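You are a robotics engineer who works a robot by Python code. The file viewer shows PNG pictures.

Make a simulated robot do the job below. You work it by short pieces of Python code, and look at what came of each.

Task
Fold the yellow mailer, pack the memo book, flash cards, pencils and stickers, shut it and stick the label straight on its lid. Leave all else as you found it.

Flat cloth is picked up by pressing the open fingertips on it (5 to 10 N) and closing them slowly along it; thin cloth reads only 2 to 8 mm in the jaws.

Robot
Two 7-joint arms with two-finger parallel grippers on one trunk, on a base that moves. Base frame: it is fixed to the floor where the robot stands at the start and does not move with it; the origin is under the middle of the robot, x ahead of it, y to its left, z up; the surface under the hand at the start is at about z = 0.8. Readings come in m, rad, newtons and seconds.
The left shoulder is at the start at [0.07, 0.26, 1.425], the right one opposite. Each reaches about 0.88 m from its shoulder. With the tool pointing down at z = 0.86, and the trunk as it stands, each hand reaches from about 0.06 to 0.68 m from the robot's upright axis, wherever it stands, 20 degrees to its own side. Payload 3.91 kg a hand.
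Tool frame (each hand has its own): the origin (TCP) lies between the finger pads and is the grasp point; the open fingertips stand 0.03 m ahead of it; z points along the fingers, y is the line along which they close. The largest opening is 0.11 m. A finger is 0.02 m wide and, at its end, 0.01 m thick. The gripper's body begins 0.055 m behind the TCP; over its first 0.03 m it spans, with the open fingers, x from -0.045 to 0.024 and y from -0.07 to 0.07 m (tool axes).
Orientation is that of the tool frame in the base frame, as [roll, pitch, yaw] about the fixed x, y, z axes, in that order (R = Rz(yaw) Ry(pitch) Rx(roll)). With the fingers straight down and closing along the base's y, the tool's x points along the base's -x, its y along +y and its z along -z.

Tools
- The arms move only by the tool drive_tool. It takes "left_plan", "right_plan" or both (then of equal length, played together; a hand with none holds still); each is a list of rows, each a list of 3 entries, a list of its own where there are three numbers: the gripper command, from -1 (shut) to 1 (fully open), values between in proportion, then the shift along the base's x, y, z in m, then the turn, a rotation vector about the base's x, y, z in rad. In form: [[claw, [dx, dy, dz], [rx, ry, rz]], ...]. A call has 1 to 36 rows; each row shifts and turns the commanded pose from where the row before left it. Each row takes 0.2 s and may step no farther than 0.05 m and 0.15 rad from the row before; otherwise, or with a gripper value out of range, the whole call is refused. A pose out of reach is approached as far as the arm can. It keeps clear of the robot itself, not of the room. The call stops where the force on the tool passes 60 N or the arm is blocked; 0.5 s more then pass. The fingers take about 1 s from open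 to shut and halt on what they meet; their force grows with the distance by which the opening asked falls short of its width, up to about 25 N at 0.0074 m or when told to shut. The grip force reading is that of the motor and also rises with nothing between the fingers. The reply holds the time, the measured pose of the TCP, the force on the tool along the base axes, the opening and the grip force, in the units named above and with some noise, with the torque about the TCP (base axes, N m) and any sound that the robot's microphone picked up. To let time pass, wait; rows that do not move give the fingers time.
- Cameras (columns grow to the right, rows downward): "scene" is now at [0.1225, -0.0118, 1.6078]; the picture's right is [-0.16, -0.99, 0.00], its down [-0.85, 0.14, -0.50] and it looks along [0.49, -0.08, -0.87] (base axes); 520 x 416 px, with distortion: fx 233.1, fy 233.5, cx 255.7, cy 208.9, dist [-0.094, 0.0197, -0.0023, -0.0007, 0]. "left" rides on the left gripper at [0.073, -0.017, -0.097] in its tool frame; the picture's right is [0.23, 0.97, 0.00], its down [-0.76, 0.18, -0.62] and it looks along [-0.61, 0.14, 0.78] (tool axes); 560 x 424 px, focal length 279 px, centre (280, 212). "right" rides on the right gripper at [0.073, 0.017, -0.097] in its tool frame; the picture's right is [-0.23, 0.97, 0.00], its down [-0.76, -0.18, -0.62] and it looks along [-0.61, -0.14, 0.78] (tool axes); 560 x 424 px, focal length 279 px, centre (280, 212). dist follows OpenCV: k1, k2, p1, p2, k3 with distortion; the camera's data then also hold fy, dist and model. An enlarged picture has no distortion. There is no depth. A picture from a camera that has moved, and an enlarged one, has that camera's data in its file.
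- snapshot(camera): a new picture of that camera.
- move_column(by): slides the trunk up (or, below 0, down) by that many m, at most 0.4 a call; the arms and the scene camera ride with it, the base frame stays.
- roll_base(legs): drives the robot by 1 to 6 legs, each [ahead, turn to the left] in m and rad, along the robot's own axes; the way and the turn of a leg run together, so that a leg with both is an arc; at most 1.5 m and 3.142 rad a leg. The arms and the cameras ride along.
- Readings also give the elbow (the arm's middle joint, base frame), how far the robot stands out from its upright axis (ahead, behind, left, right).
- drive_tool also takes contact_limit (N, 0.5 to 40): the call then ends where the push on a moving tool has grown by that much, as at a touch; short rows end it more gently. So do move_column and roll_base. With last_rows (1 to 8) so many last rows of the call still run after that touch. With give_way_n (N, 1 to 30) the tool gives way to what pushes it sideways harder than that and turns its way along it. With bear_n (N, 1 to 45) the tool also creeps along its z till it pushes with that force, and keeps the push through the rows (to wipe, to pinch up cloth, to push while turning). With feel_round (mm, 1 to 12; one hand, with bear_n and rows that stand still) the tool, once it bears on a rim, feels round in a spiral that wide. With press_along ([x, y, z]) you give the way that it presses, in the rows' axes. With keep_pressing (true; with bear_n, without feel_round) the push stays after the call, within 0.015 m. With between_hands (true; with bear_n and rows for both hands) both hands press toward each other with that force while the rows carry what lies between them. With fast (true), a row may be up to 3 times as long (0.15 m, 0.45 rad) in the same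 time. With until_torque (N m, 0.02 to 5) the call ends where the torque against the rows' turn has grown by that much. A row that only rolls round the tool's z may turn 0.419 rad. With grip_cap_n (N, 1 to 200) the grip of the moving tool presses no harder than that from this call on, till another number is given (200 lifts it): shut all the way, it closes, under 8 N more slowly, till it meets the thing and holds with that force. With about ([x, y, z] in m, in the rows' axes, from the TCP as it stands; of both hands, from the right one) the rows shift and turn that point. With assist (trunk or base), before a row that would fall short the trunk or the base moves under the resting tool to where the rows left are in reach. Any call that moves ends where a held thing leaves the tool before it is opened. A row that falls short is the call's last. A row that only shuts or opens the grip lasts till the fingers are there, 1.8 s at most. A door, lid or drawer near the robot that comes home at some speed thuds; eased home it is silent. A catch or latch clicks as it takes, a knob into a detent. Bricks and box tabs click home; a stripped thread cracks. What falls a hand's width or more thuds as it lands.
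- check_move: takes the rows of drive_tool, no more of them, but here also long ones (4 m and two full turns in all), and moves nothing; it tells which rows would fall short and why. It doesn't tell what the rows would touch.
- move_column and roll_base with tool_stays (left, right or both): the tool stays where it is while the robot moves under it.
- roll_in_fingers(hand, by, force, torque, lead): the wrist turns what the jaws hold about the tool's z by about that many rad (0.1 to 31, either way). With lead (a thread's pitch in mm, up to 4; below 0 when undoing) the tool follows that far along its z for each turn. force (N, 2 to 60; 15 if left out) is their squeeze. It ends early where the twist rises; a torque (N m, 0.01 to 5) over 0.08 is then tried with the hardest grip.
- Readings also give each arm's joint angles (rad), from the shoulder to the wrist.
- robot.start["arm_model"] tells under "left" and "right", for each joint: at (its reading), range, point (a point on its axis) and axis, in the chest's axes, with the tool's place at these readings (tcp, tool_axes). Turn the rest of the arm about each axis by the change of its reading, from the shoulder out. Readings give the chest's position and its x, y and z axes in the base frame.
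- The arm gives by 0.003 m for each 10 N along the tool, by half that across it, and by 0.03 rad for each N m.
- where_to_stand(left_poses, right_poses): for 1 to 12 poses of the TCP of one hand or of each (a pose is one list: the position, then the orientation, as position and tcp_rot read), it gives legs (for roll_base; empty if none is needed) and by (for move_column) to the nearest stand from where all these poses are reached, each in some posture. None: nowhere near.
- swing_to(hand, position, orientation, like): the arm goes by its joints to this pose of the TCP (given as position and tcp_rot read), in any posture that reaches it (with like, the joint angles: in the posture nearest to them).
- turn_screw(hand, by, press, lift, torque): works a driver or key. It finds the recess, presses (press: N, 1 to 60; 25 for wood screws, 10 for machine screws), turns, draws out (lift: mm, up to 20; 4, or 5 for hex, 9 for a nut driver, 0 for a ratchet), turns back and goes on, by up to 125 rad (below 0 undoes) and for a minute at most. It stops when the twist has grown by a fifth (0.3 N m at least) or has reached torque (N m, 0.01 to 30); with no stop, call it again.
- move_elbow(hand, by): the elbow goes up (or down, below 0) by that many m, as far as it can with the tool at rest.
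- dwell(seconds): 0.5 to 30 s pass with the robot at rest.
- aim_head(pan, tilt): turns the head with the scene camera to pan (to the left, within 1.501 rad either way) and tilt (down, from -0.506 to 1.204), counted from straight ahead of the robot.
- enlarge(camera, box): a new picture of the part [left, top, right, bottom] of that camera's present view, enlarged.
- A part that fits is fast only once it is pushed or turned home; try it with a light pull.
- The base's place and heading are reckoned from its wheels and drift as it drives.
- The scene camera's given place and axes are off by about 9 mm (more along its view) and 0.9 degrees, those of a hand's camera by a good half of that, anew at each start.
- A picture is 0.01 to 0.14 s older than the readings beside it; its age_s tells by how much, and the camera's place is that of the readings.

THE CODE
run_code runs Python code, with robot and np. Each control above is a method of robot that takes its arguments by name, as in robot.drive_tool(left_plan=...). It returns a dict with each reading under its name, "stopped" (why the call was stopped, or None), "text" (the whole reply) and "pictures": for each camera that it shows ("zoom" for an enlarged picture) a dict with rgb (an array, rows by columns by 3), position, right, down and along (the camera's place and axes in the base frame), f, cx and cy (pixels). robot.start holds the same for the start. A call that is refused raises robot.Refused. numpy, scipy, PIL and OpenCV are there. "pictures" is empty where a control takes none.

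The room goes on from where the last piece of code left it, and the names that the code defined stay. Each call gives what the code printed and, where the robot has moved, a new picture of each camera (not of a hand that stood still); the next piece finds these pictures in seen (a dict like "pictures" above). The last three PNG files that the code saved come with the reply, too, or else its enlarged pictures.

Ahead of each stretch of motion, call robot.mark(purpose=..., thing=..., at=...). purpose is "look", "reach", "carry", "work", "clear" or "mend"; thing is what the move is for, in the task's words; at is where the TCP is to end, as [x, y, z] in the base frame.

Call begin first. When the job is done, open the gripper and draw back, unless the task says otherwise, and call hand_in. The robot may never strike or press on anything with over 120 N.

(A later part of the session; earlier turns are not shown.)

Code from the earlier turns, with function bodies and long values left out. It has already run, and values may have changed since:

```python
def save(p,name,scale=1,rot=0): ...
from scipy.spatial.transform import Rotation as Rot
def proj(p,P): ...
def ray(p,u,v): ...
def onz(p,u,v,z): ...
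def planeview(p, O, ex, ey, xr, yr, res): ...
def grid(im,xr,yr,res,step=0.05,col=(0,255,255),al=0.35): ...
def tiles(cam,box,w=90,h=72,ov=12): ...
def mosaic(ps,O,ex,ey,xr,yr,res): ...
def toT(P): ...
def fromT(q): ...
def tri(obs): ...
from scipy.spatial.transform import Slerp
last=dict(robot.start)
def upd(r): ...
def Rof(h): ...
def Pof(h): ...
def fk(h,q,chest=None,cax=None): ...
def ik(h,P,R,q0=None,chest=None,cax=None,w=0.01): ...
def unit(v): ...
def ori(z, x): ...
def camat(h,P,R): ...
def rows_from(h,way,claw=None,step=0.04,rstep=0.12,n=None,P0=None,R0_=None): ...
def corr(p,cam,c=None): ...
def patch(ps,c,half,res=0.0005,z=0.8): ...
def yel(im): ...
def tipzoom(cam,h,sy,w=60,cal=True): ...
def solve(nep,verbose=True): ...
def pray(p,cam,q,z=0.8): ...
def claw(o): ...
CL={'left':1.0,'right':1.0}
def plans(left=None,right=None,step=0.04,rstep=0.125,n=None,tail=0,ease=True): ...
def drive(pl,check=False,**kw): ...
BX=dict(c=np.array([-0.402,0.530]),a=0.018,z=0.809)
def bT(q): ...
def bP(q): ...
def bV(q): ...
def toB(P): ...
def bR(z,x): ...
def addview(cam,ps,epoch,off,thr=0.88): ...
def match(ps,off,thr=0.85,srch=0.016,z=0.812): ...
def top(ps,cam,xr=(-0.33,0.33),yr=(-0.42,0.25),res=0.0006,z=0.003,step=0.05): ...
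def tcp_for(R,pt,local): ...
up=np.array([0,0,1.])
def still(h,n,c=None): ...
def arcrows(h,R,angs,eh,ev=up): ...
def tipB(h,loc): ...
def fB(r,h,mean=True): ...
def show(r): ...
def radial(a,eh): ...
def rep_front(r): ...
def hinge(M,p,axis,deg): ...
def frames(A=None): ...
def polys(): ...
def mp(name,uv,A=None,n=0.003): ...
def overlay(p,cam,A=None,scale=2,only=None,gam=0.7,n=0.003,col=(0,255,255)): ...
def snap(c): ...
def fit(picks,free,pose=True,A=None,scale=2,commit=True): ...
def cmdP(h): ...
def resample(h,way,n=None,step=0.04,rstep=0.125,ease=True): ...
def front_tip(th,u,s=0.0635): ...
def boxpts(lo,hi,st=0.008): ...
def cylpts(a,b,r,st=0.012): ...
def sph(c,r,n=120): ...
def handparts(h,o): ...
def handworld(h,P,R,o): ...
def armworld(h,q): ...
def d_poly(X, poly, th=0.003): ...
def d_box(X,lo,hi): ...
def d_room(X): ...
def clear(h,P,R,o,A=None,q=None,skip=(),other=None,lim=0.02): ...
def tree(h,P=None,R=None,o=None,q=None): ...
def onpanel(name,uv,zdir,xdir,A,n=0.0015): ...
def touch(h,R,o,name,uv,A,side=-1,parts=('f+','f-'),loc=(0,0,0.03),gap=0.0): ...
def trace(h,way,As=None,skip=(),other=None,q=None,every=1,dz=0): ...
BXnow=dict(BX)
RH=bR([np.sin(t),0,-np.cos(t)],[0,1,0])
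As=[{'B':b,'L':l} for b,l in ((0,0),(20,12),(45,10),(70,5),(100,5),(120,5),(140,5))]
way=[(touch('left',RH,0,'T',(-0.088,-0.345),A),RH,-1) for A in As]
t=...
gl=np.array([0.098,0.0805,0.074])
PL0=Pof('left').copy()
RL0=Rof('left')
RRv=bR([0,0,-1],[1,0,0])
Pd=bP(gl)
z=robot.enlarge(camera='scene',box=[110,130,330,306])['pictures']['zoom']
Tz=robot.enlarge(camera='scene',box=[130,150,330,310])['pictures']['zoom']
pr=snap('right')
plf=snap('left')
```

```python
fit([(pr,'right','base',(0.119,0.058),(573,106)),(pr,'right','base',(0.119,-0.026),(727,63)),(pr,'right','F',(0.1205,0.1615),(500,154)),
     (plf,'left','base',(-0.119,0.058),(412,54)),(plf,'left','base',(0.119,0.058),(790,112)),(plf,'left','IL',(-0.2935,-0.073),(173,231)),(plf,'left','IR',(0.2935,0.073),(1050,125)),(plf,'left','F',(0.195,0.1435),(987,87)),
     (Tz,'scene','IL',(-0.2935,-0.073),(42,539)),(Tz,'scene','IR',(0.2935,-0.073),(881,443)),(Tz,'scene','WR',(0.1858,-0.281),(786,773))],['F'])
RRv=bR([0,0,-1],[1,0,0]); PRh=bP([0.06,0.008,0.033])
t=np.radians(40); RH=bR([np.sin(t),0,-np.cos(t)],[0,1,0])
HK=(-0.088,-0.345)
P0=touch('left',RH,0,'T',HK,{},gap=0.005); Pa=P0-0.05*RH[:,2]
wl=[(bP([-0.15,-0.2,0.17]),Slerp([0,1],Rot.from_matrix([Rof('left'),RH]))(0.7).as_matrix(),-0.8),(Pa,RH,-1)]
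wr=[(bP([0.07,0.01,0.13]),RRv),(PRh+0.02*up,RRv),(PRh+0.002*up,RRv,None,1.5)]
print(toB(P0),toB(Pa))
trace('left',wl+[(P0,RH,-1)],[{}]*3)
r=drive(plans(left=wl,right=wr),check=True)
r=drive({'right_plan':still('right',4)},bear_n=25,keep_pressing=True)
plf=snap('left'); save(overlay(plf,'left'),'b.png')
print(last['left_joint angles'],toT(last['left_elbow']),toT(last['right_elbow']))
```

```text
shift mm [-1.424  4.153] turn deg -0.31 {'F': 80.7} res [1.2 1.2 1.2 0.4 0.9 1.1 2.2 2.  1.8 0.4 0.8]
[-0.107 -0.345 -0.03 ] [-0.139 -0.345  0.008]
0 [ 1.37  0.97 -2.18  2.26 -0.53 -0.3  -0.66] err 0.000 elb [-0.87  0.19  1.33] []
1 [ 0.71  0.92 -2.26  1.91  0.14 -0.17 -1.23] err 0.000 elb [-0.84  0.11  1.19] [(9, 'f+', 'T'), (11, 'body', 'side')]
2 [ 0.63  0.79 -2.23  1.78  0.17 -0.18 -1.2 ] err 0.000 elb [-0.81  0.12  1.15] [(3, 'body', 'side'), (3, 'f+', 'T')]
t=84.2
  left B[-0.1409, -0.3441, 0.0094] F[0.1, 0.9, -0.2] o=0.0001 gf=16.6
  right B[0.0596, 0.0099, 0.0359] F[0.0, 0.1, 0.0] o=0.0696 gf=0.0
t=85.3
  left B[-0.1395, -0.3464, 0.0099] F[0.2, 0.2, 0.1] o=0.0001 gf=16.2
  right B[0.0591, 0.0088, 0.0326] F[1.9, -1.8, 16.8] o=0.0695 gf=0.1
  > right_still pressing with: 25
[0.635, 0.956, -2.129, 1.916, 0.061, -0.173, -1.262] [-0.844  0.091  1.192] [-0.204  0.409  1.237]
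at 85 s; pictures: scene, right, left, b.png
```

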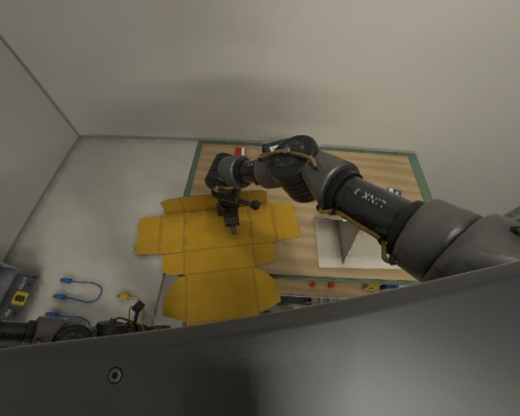

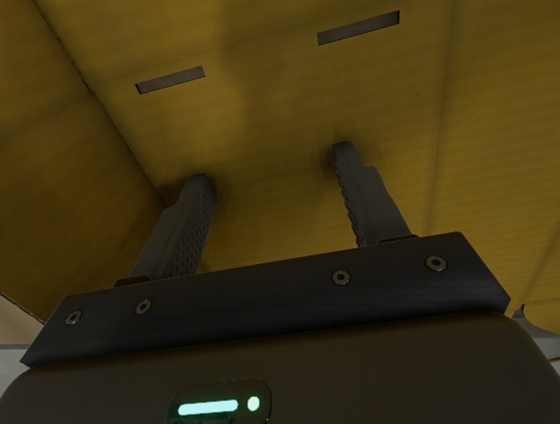

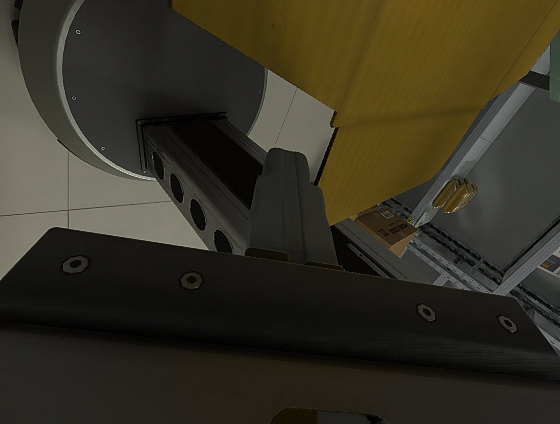

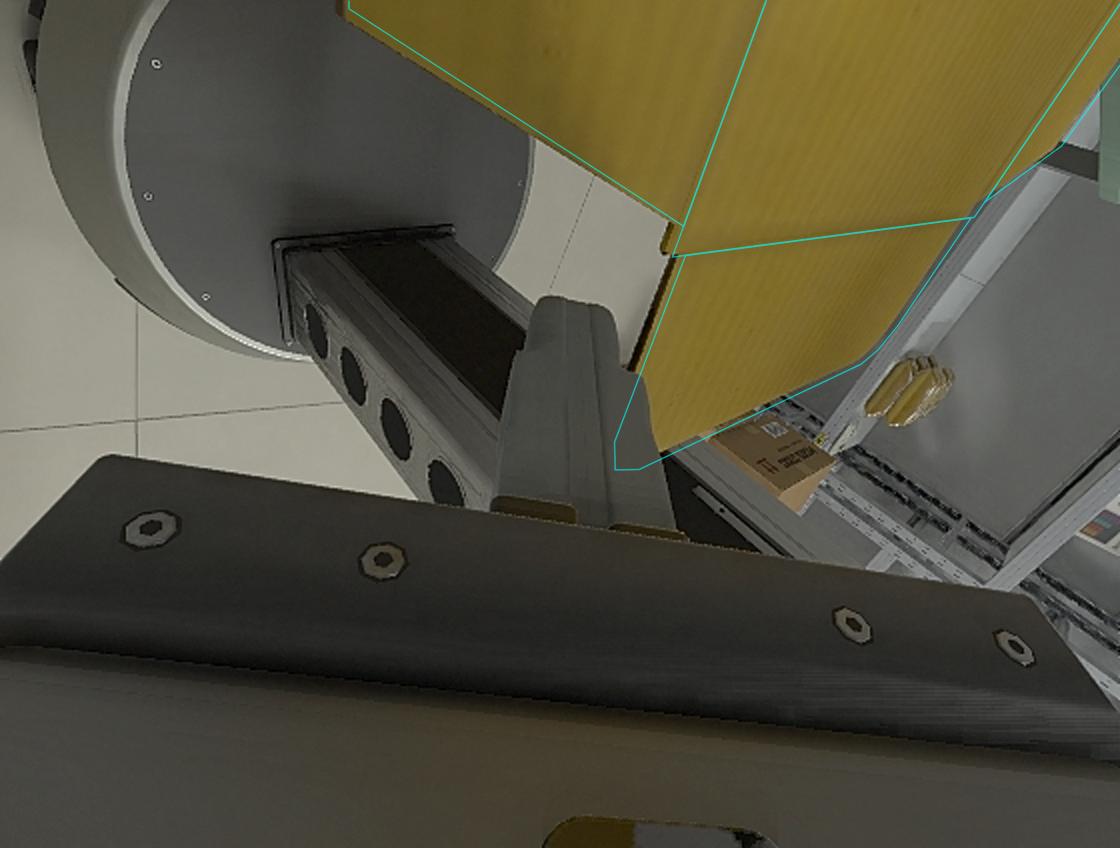

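```python
fit([(plf,'left','L',(-0.1128,-0.315),(667,254)),(plf,'left','WL',(-0.1858,-0.281),(343,15)),(plf,'left','L',(-0.1128,-0.308),(674,222)),(plf,'left','L',(0.1128,-0.315),(968,214))],['L'],pose=False,commit=False)
HK=(-0.093,-0.343)
def hook(b,l,gap=0.0,hk=None): return touch('left',RH,0,'T',hk or HK,{'B':b,'L':l},gap=gap)
Ph=hook(0,-2,0.004); print(toB(Ph),clear('left',Ph,RH,0,{'B':0,'L':-2},lim=0.03))
seq=[(0,2),(3,6),(8,9),(15,12),(23,13),(31,12),(39,11),(47,9),(55,8),(63,7),(70,6),(75,6)]
way=[(Ph-0.018*bV([1,0,0])+0.008*up,RH,-1,1.5),(Ph,RH,-1,1.5)]+[(hook(b,l),RH,-1,1) for b,l in seq]
trace('left',way[2:],[{'B':b,'L':l} for b,l in seq],skip=('T',),other=tree('right'),every=2)
print(robot.check_move(**plans(left=way,ease=False))['text'])
```

```text
shift mm [0. 0.] turn deg 0.00 {'L': -0.9} res [0.6 1.1 0.4 0.5]
[-0.112 -0.341 -0.028] [(1, 'f+', 'T'), (2, 'body', 'side'), (16, 'f+', 'L'), (17, 'f-', 'T'), (24, 'cam', 'side'), (28, 'wrist', 'side')]
0 [ 0.6   0.86 -2.11  1.85  0.08 -0.19 -1.24] err 0.000 elb [-0.82  0.1   1.17] [(11, 'body', 'side')]
2 [ 0.67  0.96 -2.12  2.07  0.03 -0.3  -1.24] err 0.000 elb [-0.85  0.1   1.2 ] []
4 [ 0.85  1.07 -2.11  2.32 -0.14 -0.41 -1.1 ] err 0.000 elb [-0.87  0.1   1.25] []
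6 [ 1.09  1.1  -2.08  2.45 -0.34 -0.39 -0.85] err 0.000 elb [-0.88  0.12  1.29] []
8 [ 1.33  1.09 -2.03  2.46 -0.51 -0.26 -0.61] err 0.000 elb [-0.88  0.14  1.33] []
10 [ 1.49  1.04 -1.97  2.36 -0.6  -0.07 -0.48] err 0.000 elb [-0.88  0.17  1.37] []
11 [ 1.52  1.01 -1.96  2.29 -0.61 -0.   -0.46] err 0.000 elb [-0.87  0.18  1.37] []
every row is in reach
at 85 s; pictures: scene
```

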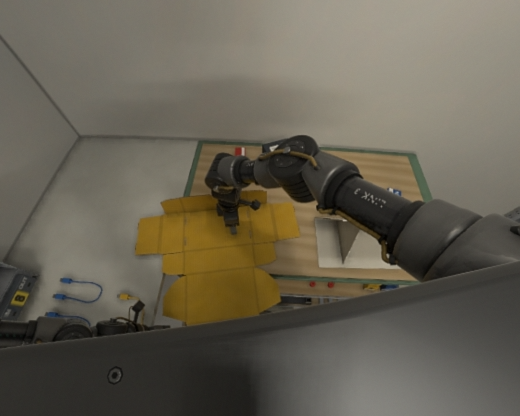

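```python
Ph=hook(0,-1,0.0025); X=toT(handworld('left',Ph,RH,0)['body']); print(toB(Ph),X[X[:,2].argmin()])
way=[(Ph-0.02*RH[:,2],RH,-1,1.5),(Ph,RH,-1,1.5)]+[(hook(b,l),RH,-1,1) for b,l in seq[:5]]
robot.mark(purpose='work',thing='back wall of the yellow mailer',at=hook(75,6).tolist())
r=drive(plans(left=way,ease=False,tail=2))
plf=snap('left'); save(overlay(plf,'left',{'B':23,'L':13}),'b.png')
Tz=robot.enlarge(camera='scene',box=[110,170,330,346])['pictures']['zoom']; save(overlay(Tz,'scene',{'B':23,'L':13}),'c.png')
```

```text
[-0.112 -0.342 -0.023] [-0.567  0.092  0.785]
t=87.6
  left B[-0.1113, -0.3273, 0.1308] F[-2.4, -0.9, -0.6] o=0.0001 gf=15.8
  right B[0.0592, 0.0087, 0.0326] F[3.0, -3.5, 24.5] o=0.0696 gf=0.0
  > right_still pressing with: 25
at 88 s; pictures: scene, left, b.png, c.png
```

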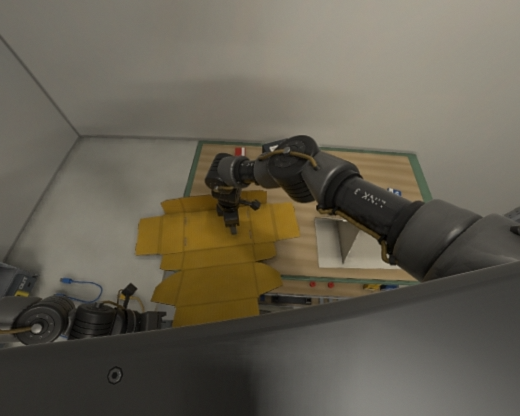

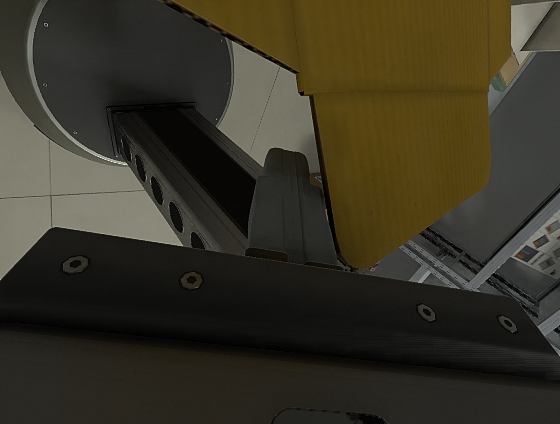

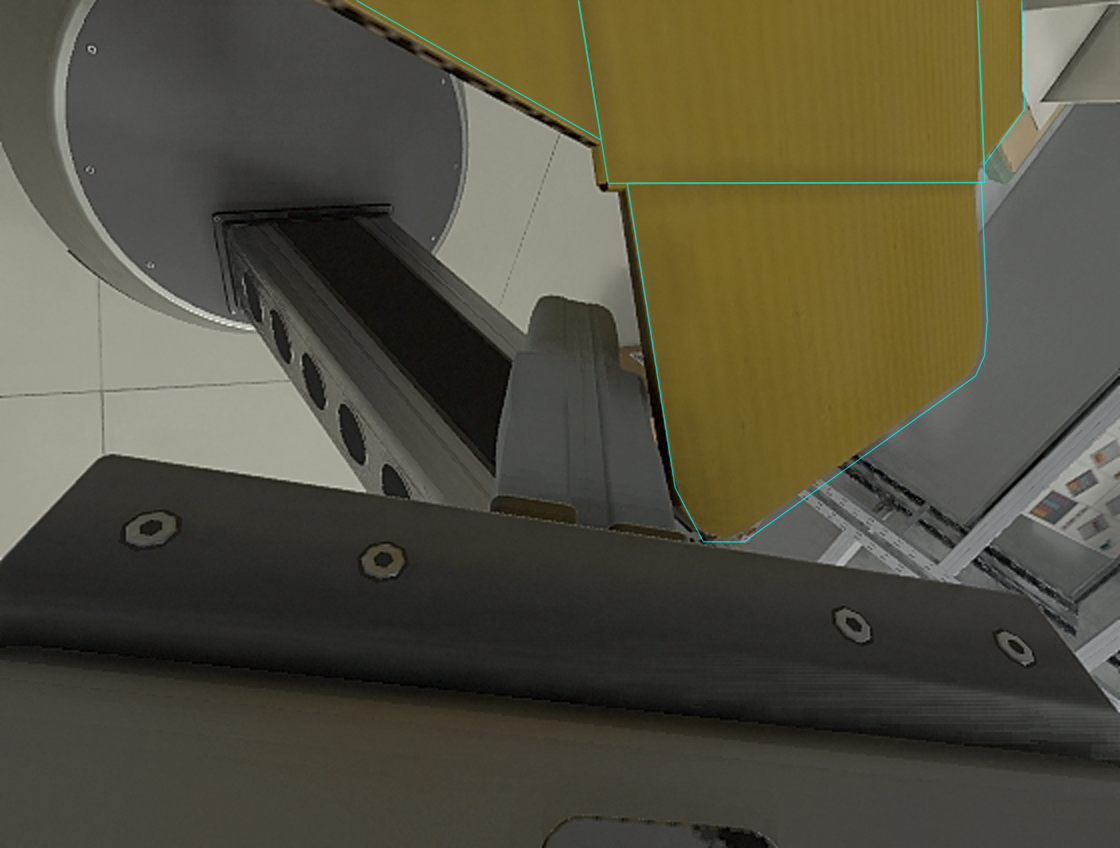

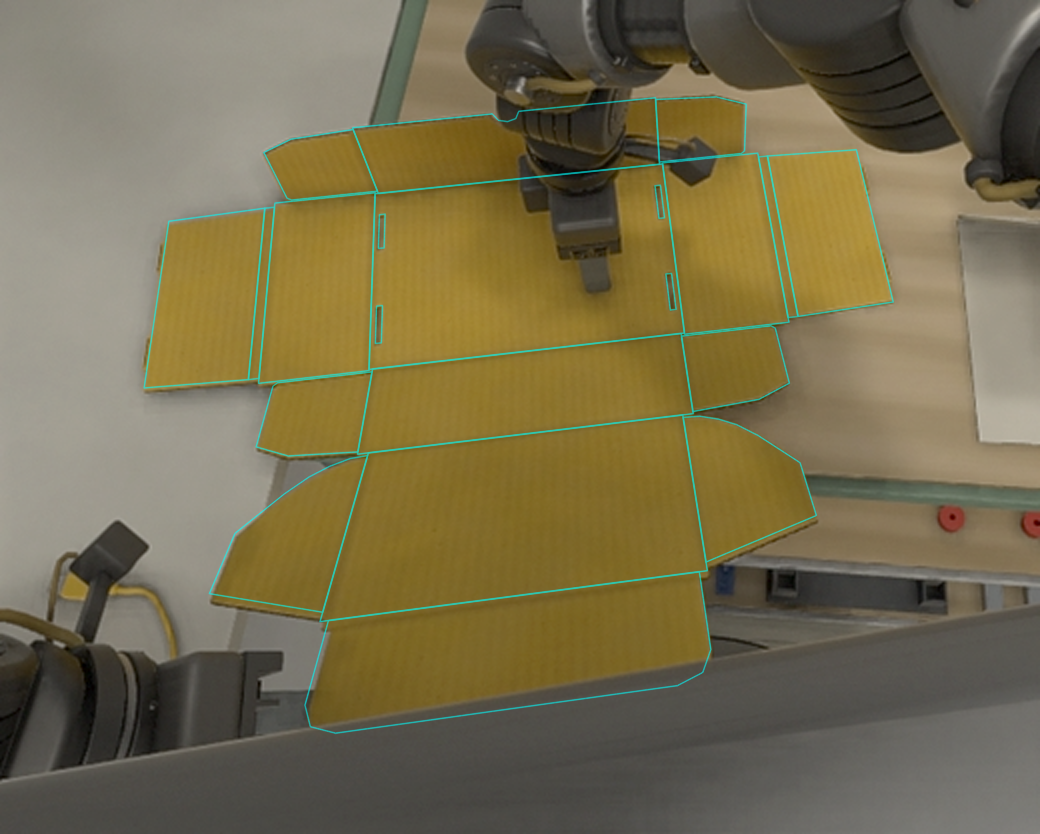

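```python
seq2=[(31,12),(39,11),(47,9),(55,8),(63,7),(71,6),(78,6),(83,6)]
way=[(hook(b,l,hk=(-0.09,-0.343)),RH,-1,1) for b,l in seq2]
print(clear('right',Pof('right'),Rof('right'),0.07,{'B':83,'L':8},last['right_joint angles'],skip=('base',),lim=0.04))
r=drive(plans(left=way,ease=False,tail=3),check=True)
plf=snap('left'); save(overlay(plf,'left',{'B':83,'L':6}),'b.png')
Tz=robot.enlarge(camera='scene',box=[90,130,330,322])['pictures']['zoom']; save(overlay(Tz,'scene',{'B':83,'L':6}),'c.png')
```

```text
[(12, 'fore', 'T'), (18, 'body', 'F'), (24, 'f-', 'F')]
t=90.6
  left B[-0.1081, -0.1043, 0.288] F[-0.3, -0.6, 0.3] o=0.0001 gf=16.4
  right B[0.0591, 0.0088, 0.0326] F[4.1, -3.7, 24.4] o=0.0696 gf=0.1
  > right_still pressing with: 25
at 91 s; pictures: scene, left, b.png, c.png
```

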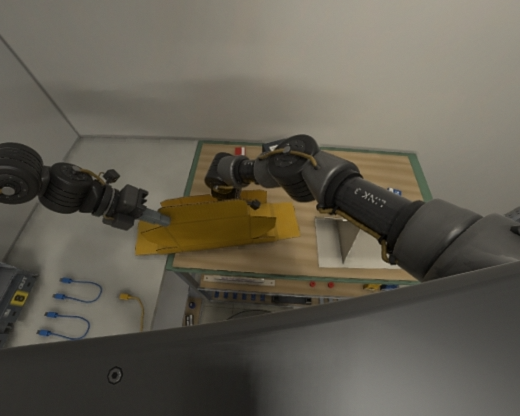

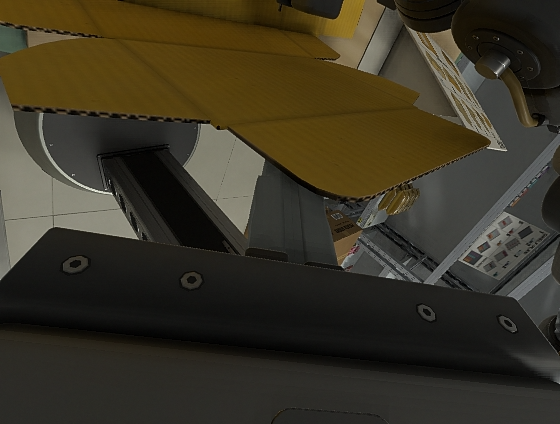

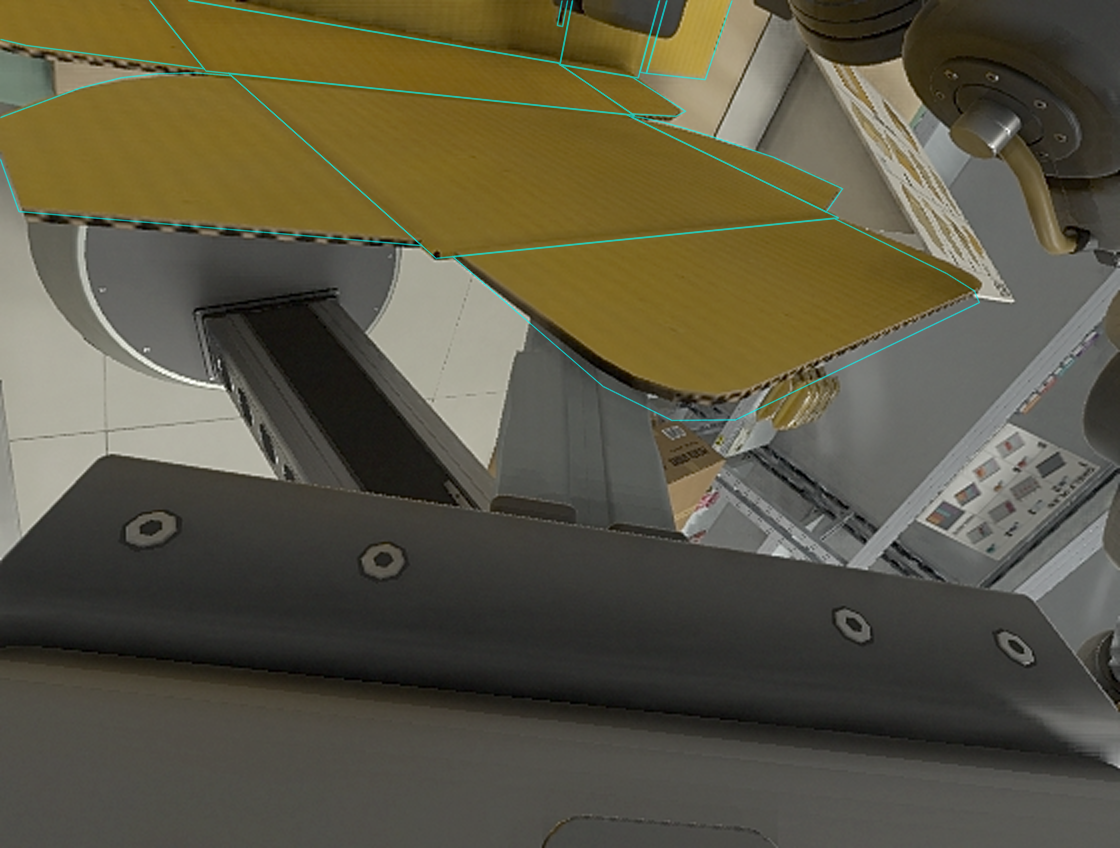

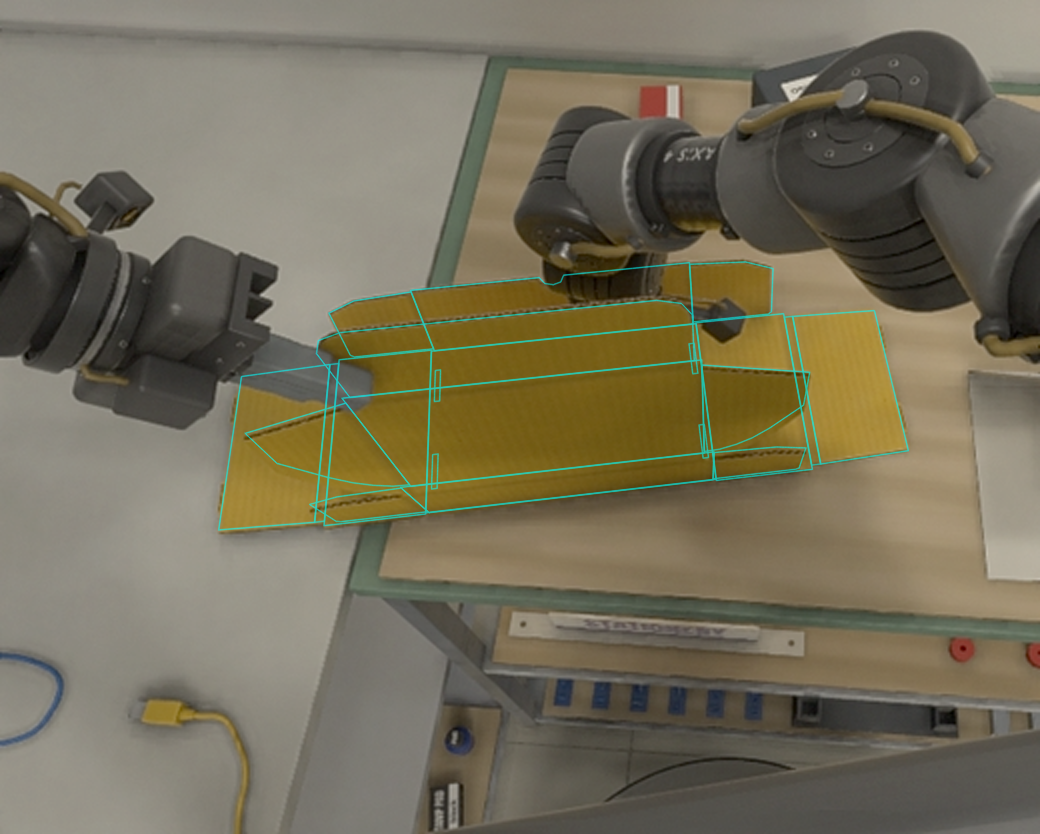

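```python
PRs=bP([0.262,0.015,0.033])
trace('right',[(PRs+0.02*up,RRv,CL['right'])]+[(PRs,RRv,CL['right'])]*4,[{'B':b,'L':6} for b in (40,90,110,125,140)],skip=('IR',))
print(clear('right',PRs,RRv,0.07,{'B':140,'L':6},skip=('IR',),lim=0.04))
way=[(hook(b,l,hk=(-0.09,-0.343)),RH,-1,1) for b,l in [(76,5),(67,4),(57,3),(47,2),(39,1),(35,1)]]
r=drive(plans(left=way,ease=False,tail=2))
plf=snap('left'); save(overlay(plf,'left',{'B':35,'L':1}),'b.png')
```

```text
0 [ 1.32  0.27 -2.18  1.3  -0.86 -0.07  1.11] err 0.000 elb [-0.01  0.47  1.28] []
1 [ 1.28  0.25 -2.2   1.23 -0.83 -0.06  1.08] err 0.000 elb [-0.01  0.47  1.27] []
2 [ 1.28  0.25 -2.2   1.23 -0.83 -0.06  1.08] err 0.000 elb [-0.01  0.47  1.27] []
3 [ 1.28  0.25 -2.2   1.23 -0.83 -0.06  1.08] err 0.000 elb [-0.01  0.47  1.27] []
4 [ 1.28  0.25 -2.2   1.23 -0.83 -0.06  1.08] err 0.000 elb [-0.01  0.47  1.27] []
[]
t=93.4
  left B[-0.1119, -0.3209, 0.1455] F[-0.5, -0.1, -0.4] o=0.0001 gf=16.2
  right B[0.0591, 0.0089, 0.0326] F[4.3, -3.4, 24.3] o=0.0695 gf=0.2
  > right_still pressing with: 25
at 93 s; pictures: scene, left, b.png
```

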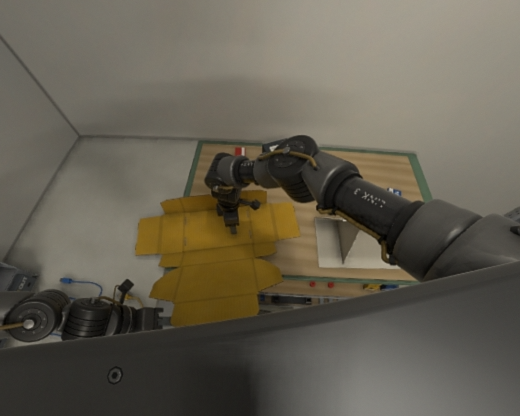

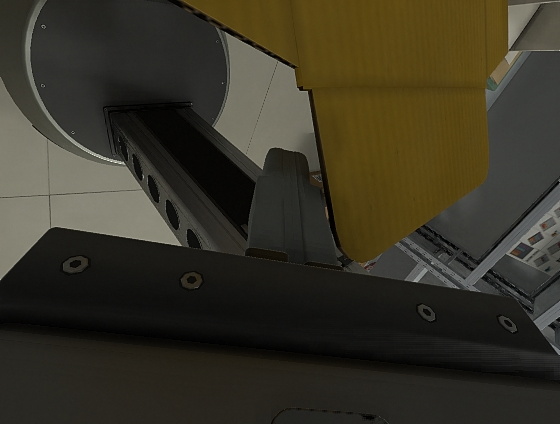

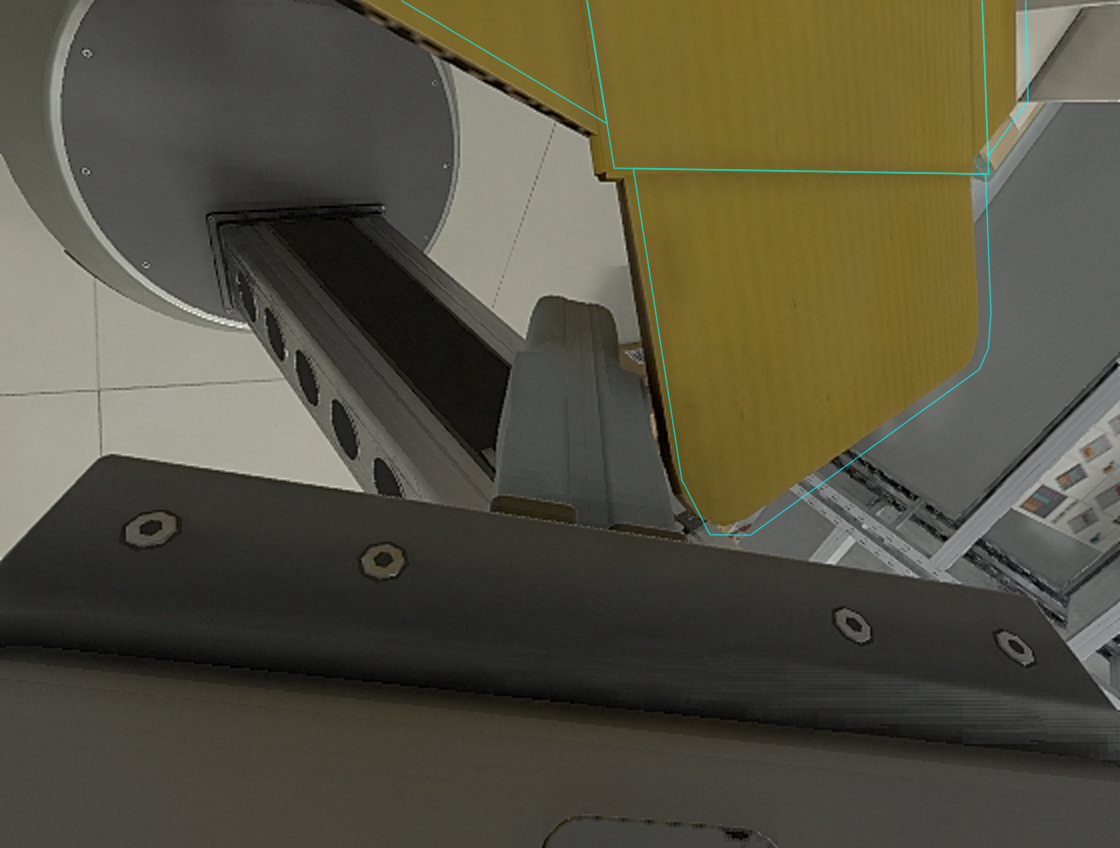

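```python
r=drive(plans(left=[(hook(26,0,gap=0.002,hk=(-0.09,-0.343)),RH,-1,2)],ease=False))
robot.mark(purpose='reach',thing='side panel of the yellow mailer',at=PRs.tolist())
P=Pof('right')
r=drive(plans(right=[(P+0.015*up,RRv,None,2),(P+0.022*up+bV([0.02,0,0]),RRv),(PRs+0.02*up-bV([0.02,0,0]),RRv),(PRs+0.002*up,RRv,None,1.5)]),check=True)
r=drive({'right_plan':still('right',4)},bear_n=20,keep_pressing=True)
plf=snap('left'); save(overlay(plf,'left',{'B':26,'L':0}),'b.png')
Tz=robot.enlarge(camera='scene',box=[110,170,330,346])['pictures']['zoom']; save(overlay(Tz,'scene',{'B':26,'L':0}),'c.png')
```

```text
t=94.2
  left B[-0.1101, -0.3372, 0.0971] F[-0.2, 0.1, 0.7] o=0.0001 gf=16.4
  right B[0.0591, 0.0089, 0.0326] F[4.0, -3.5, 23.7] o=0.0695 gf=0.0
  > right_still pressing with: 25
t=96.6
  left B[-0.1095, -0.3351, 0.0961] F[0.4, 0.6, 0.5] o=0.0001 gf=15.9
  right B[0.2616, 0.0159, 0.0319] F[-1.3, 0.5, 3.8] o=0.0695 gf=0.2
t=97.5
  left B[-0.1098, -0.3371, 0.0971] F[-0.1, -0.2, 0.1] o=0.0001 gf=16.4
  right B[0.2615, 0.0159, 0.0317] F[-0.7, -1.9, 15.6] o=0.0695 gf=0.0
  > right_still pressing with: 20
at 98 s; pictures: scene, right, left, b.png, c.png
```

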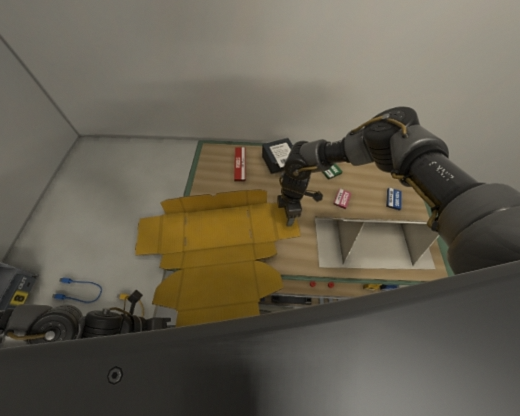

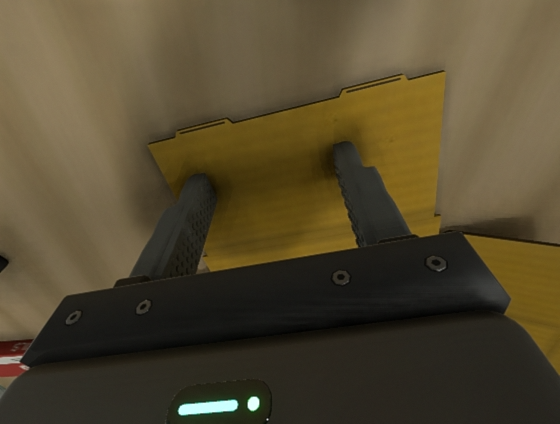

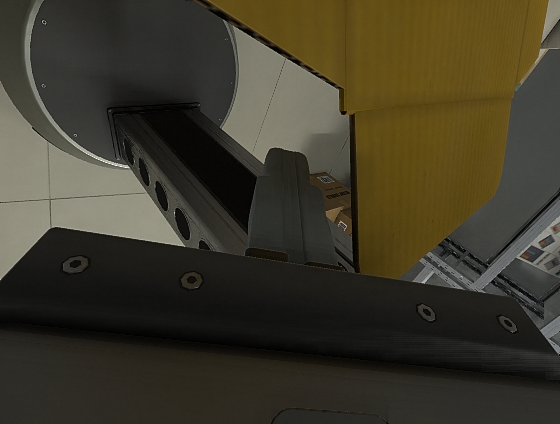

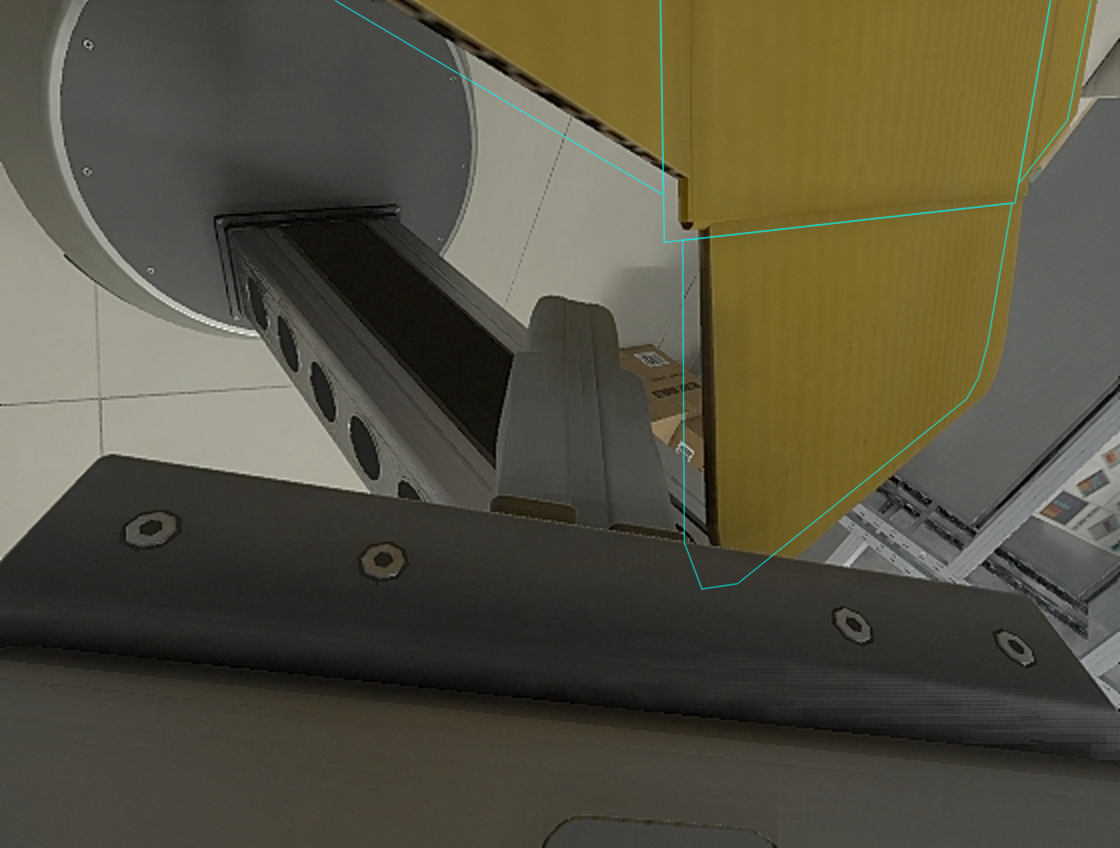

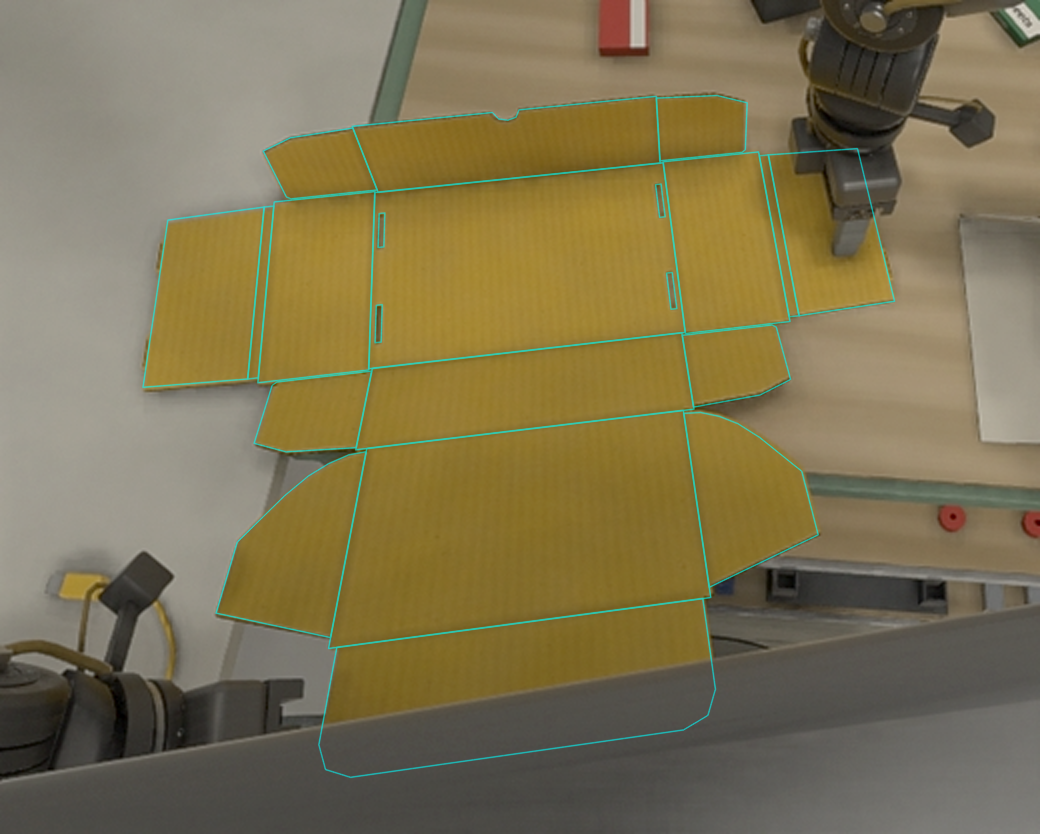

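```python
seq3=[(28,1),(36,2),(46,3),(56,4),(66,5),(76,5),(86,6),(96,6),(106,5),(115,5),(123,5),(130,5),(136,5),(140,6)]
way=[(hook(b,l,hk=(np.interp(b,[60,120],[-0.088,-0.075]),-0.340)),RH,-1,1) for b,l in seq3]
trace('left',way,[{'B':b,'L':l} for b,l in seq3],skip=('T',),every=2)
robot.mark(purpose='work',thing='back wall of the yellow mailer',at=way[-1][0].tolist())
r=drive(plans(left=way,ease=False,tail=3,step=0.049),check=True)
plf=snap('left'); save(overlay(plf,'left',{'B':140,'L':6}),'b.png')
Tz=robot.enlarge(camera='scene',box=[110,130,330,306])['pictures']['zoom']; save(overlay(Tz,'scene',{'B':140,'L':6}),'c.png')
```

```text
0 [ 0.8   1.03 -2.12  2.27 -0.09 -0.41 -1.14] err 0.000 elb [-0.87  0.1   1.23] []
2 [ 1.11  1.08 -2.09  2.45 -0.35 -0.41 -0.82] err 0.000 elb [-0.88  0.13  1.29] []
4 [ 1.45  1.03 -2.01  2.41 -0.56 -0.16 -0.49] err 0.000 elb [-0.88  0.17  1.35] []
6 [ 1.57  0.91 -1.95  2.13 -0.62  0.1  -0.44] err 0.000 elb [-0.86  0.21  1.38] []
8 [ 1.57  0.77 -1.94  1.81 -0.62  0.29 -0.51] err 0.000 elb [-0.83  0.26  1.38] []
10 [ 1.51  0.61 -1.96  1.46 -0.59  0.45 -0.61] err 0.000 elb [-0.78  0.3   1.36] []
12 [ 1.45  0.47 -2.01  1.14 -0.55  0.6  -0.69] err 0.000 elb [-0.74  0.33  1.34] []
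13 [ 1.41  0.41 -2.03  1.01 -0.53  0.67 -0.71] err 0.000 elb [-0.72  0.34  1.32] []
t=102.0
  left B[-0.0969, 0.1242, 0.1926] F[0.4, -0.4, 0.8] o=0.0001 gf=16.2
  right B[0.2616, 0.0161, 0.0317] F[-0.3, -1.9, 18.7] o=0.0695 gf=0.0
  > right_still pressing with: 20
at 102 s; pictures: scene, left, b.png, c.png
```

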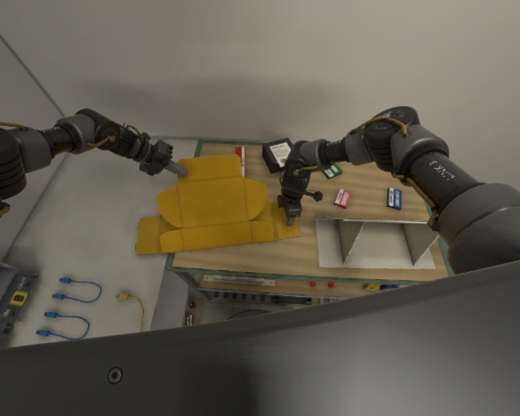

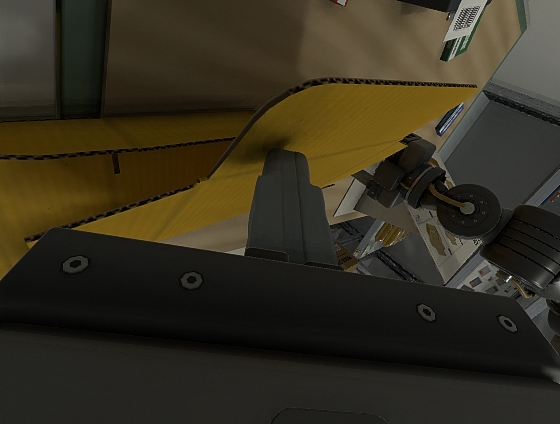

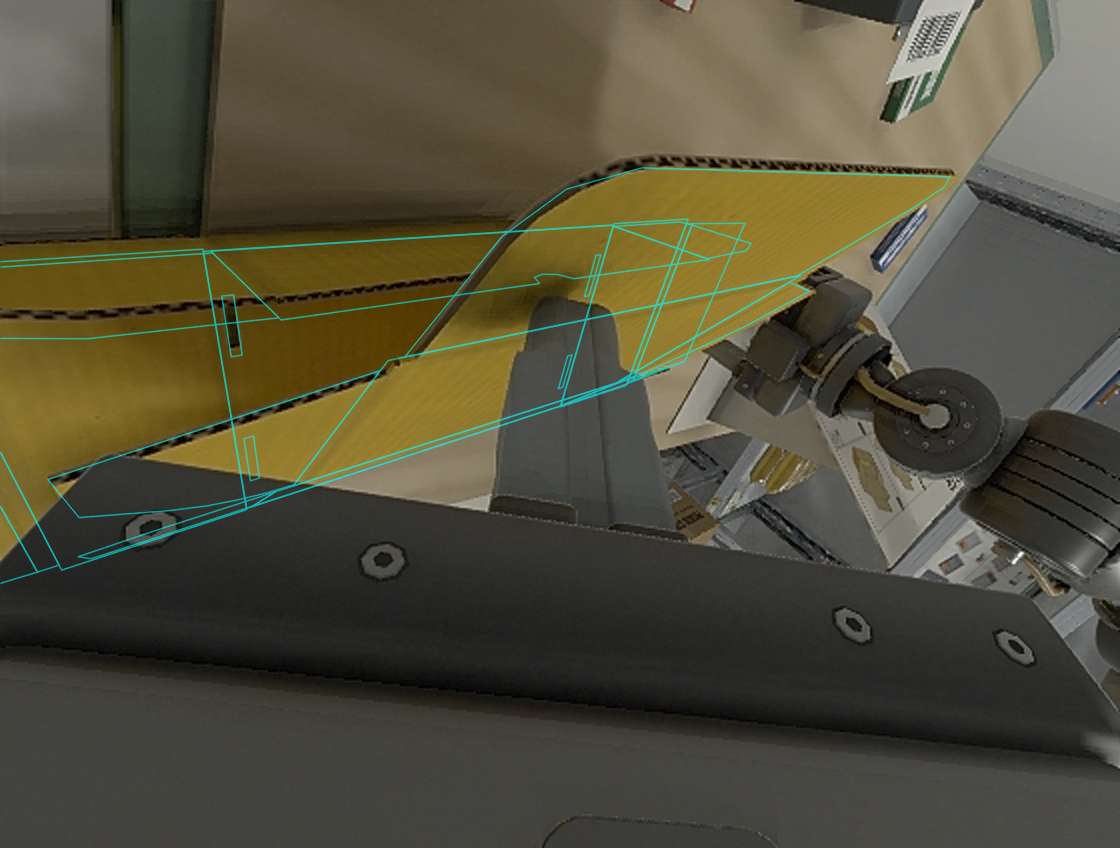

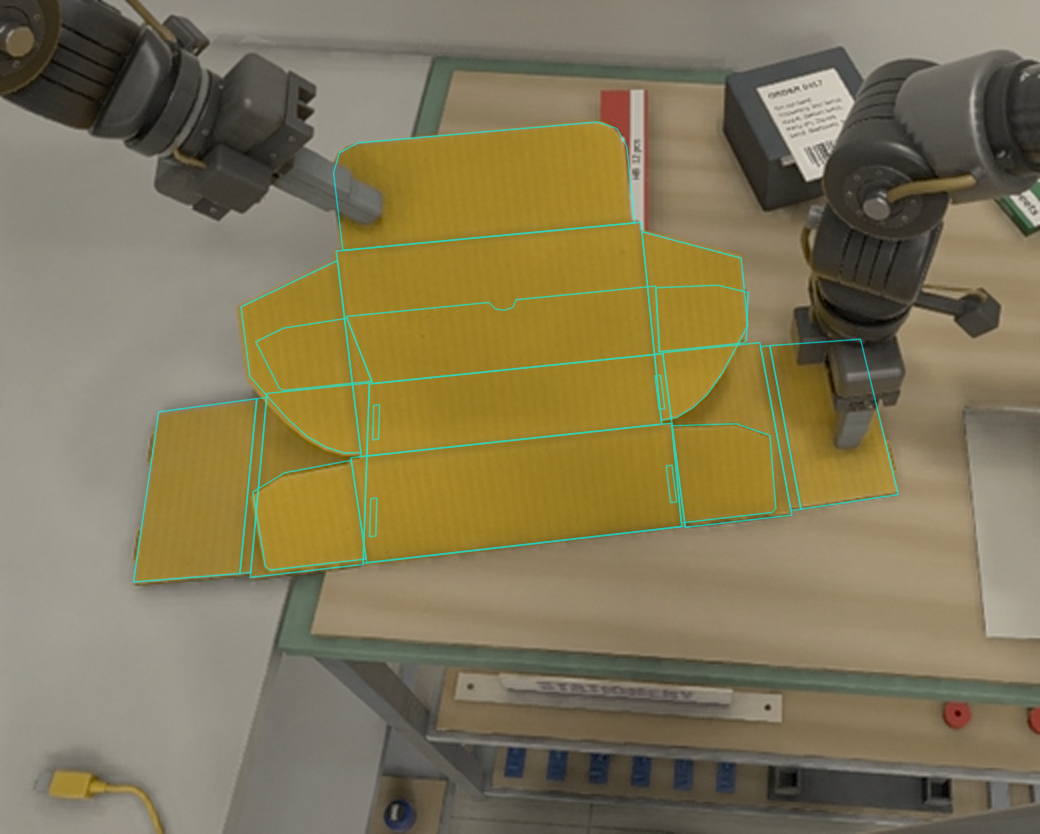

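```python
seq4=[(141,11),(141,11),(133,5),(122,4),(111,3),(100,2),(90,1),(82,0),(75,0),(70,0)]
way=[(hook(b,l,hk=(np.interp(b,[80,120],[-0.088,-0.075]),-0.340)),RH,-1,1) for b,l in seq4]
r=drive(plans(left=way,ease=False,tail=2,step=0.049),check=True)
plf=snap('left'); save(overlay(plf,'left',{'B':80,'L':0}),'b.png')
Tz=robot.enlarge(camera='scene',box=[110,130,330,306])['pictures']['zoom']; save(overlay(Tz,'scene',{'B':80,'L':0}),'c.png')
```

```text
t=105.4
  left B[-0.1042, -0.1961, 0.258] F[0.1, -0.4, -0.1] o=0.0001 gf=15.9
  right B[0.2616, 0.0161, 0.0316] F[0.3, -0.4, 20.1] o=0.0695 gf=0.0
  > right_still pressing with: 20
at 105 s; pictures: scene, left, b.png, c.png
```

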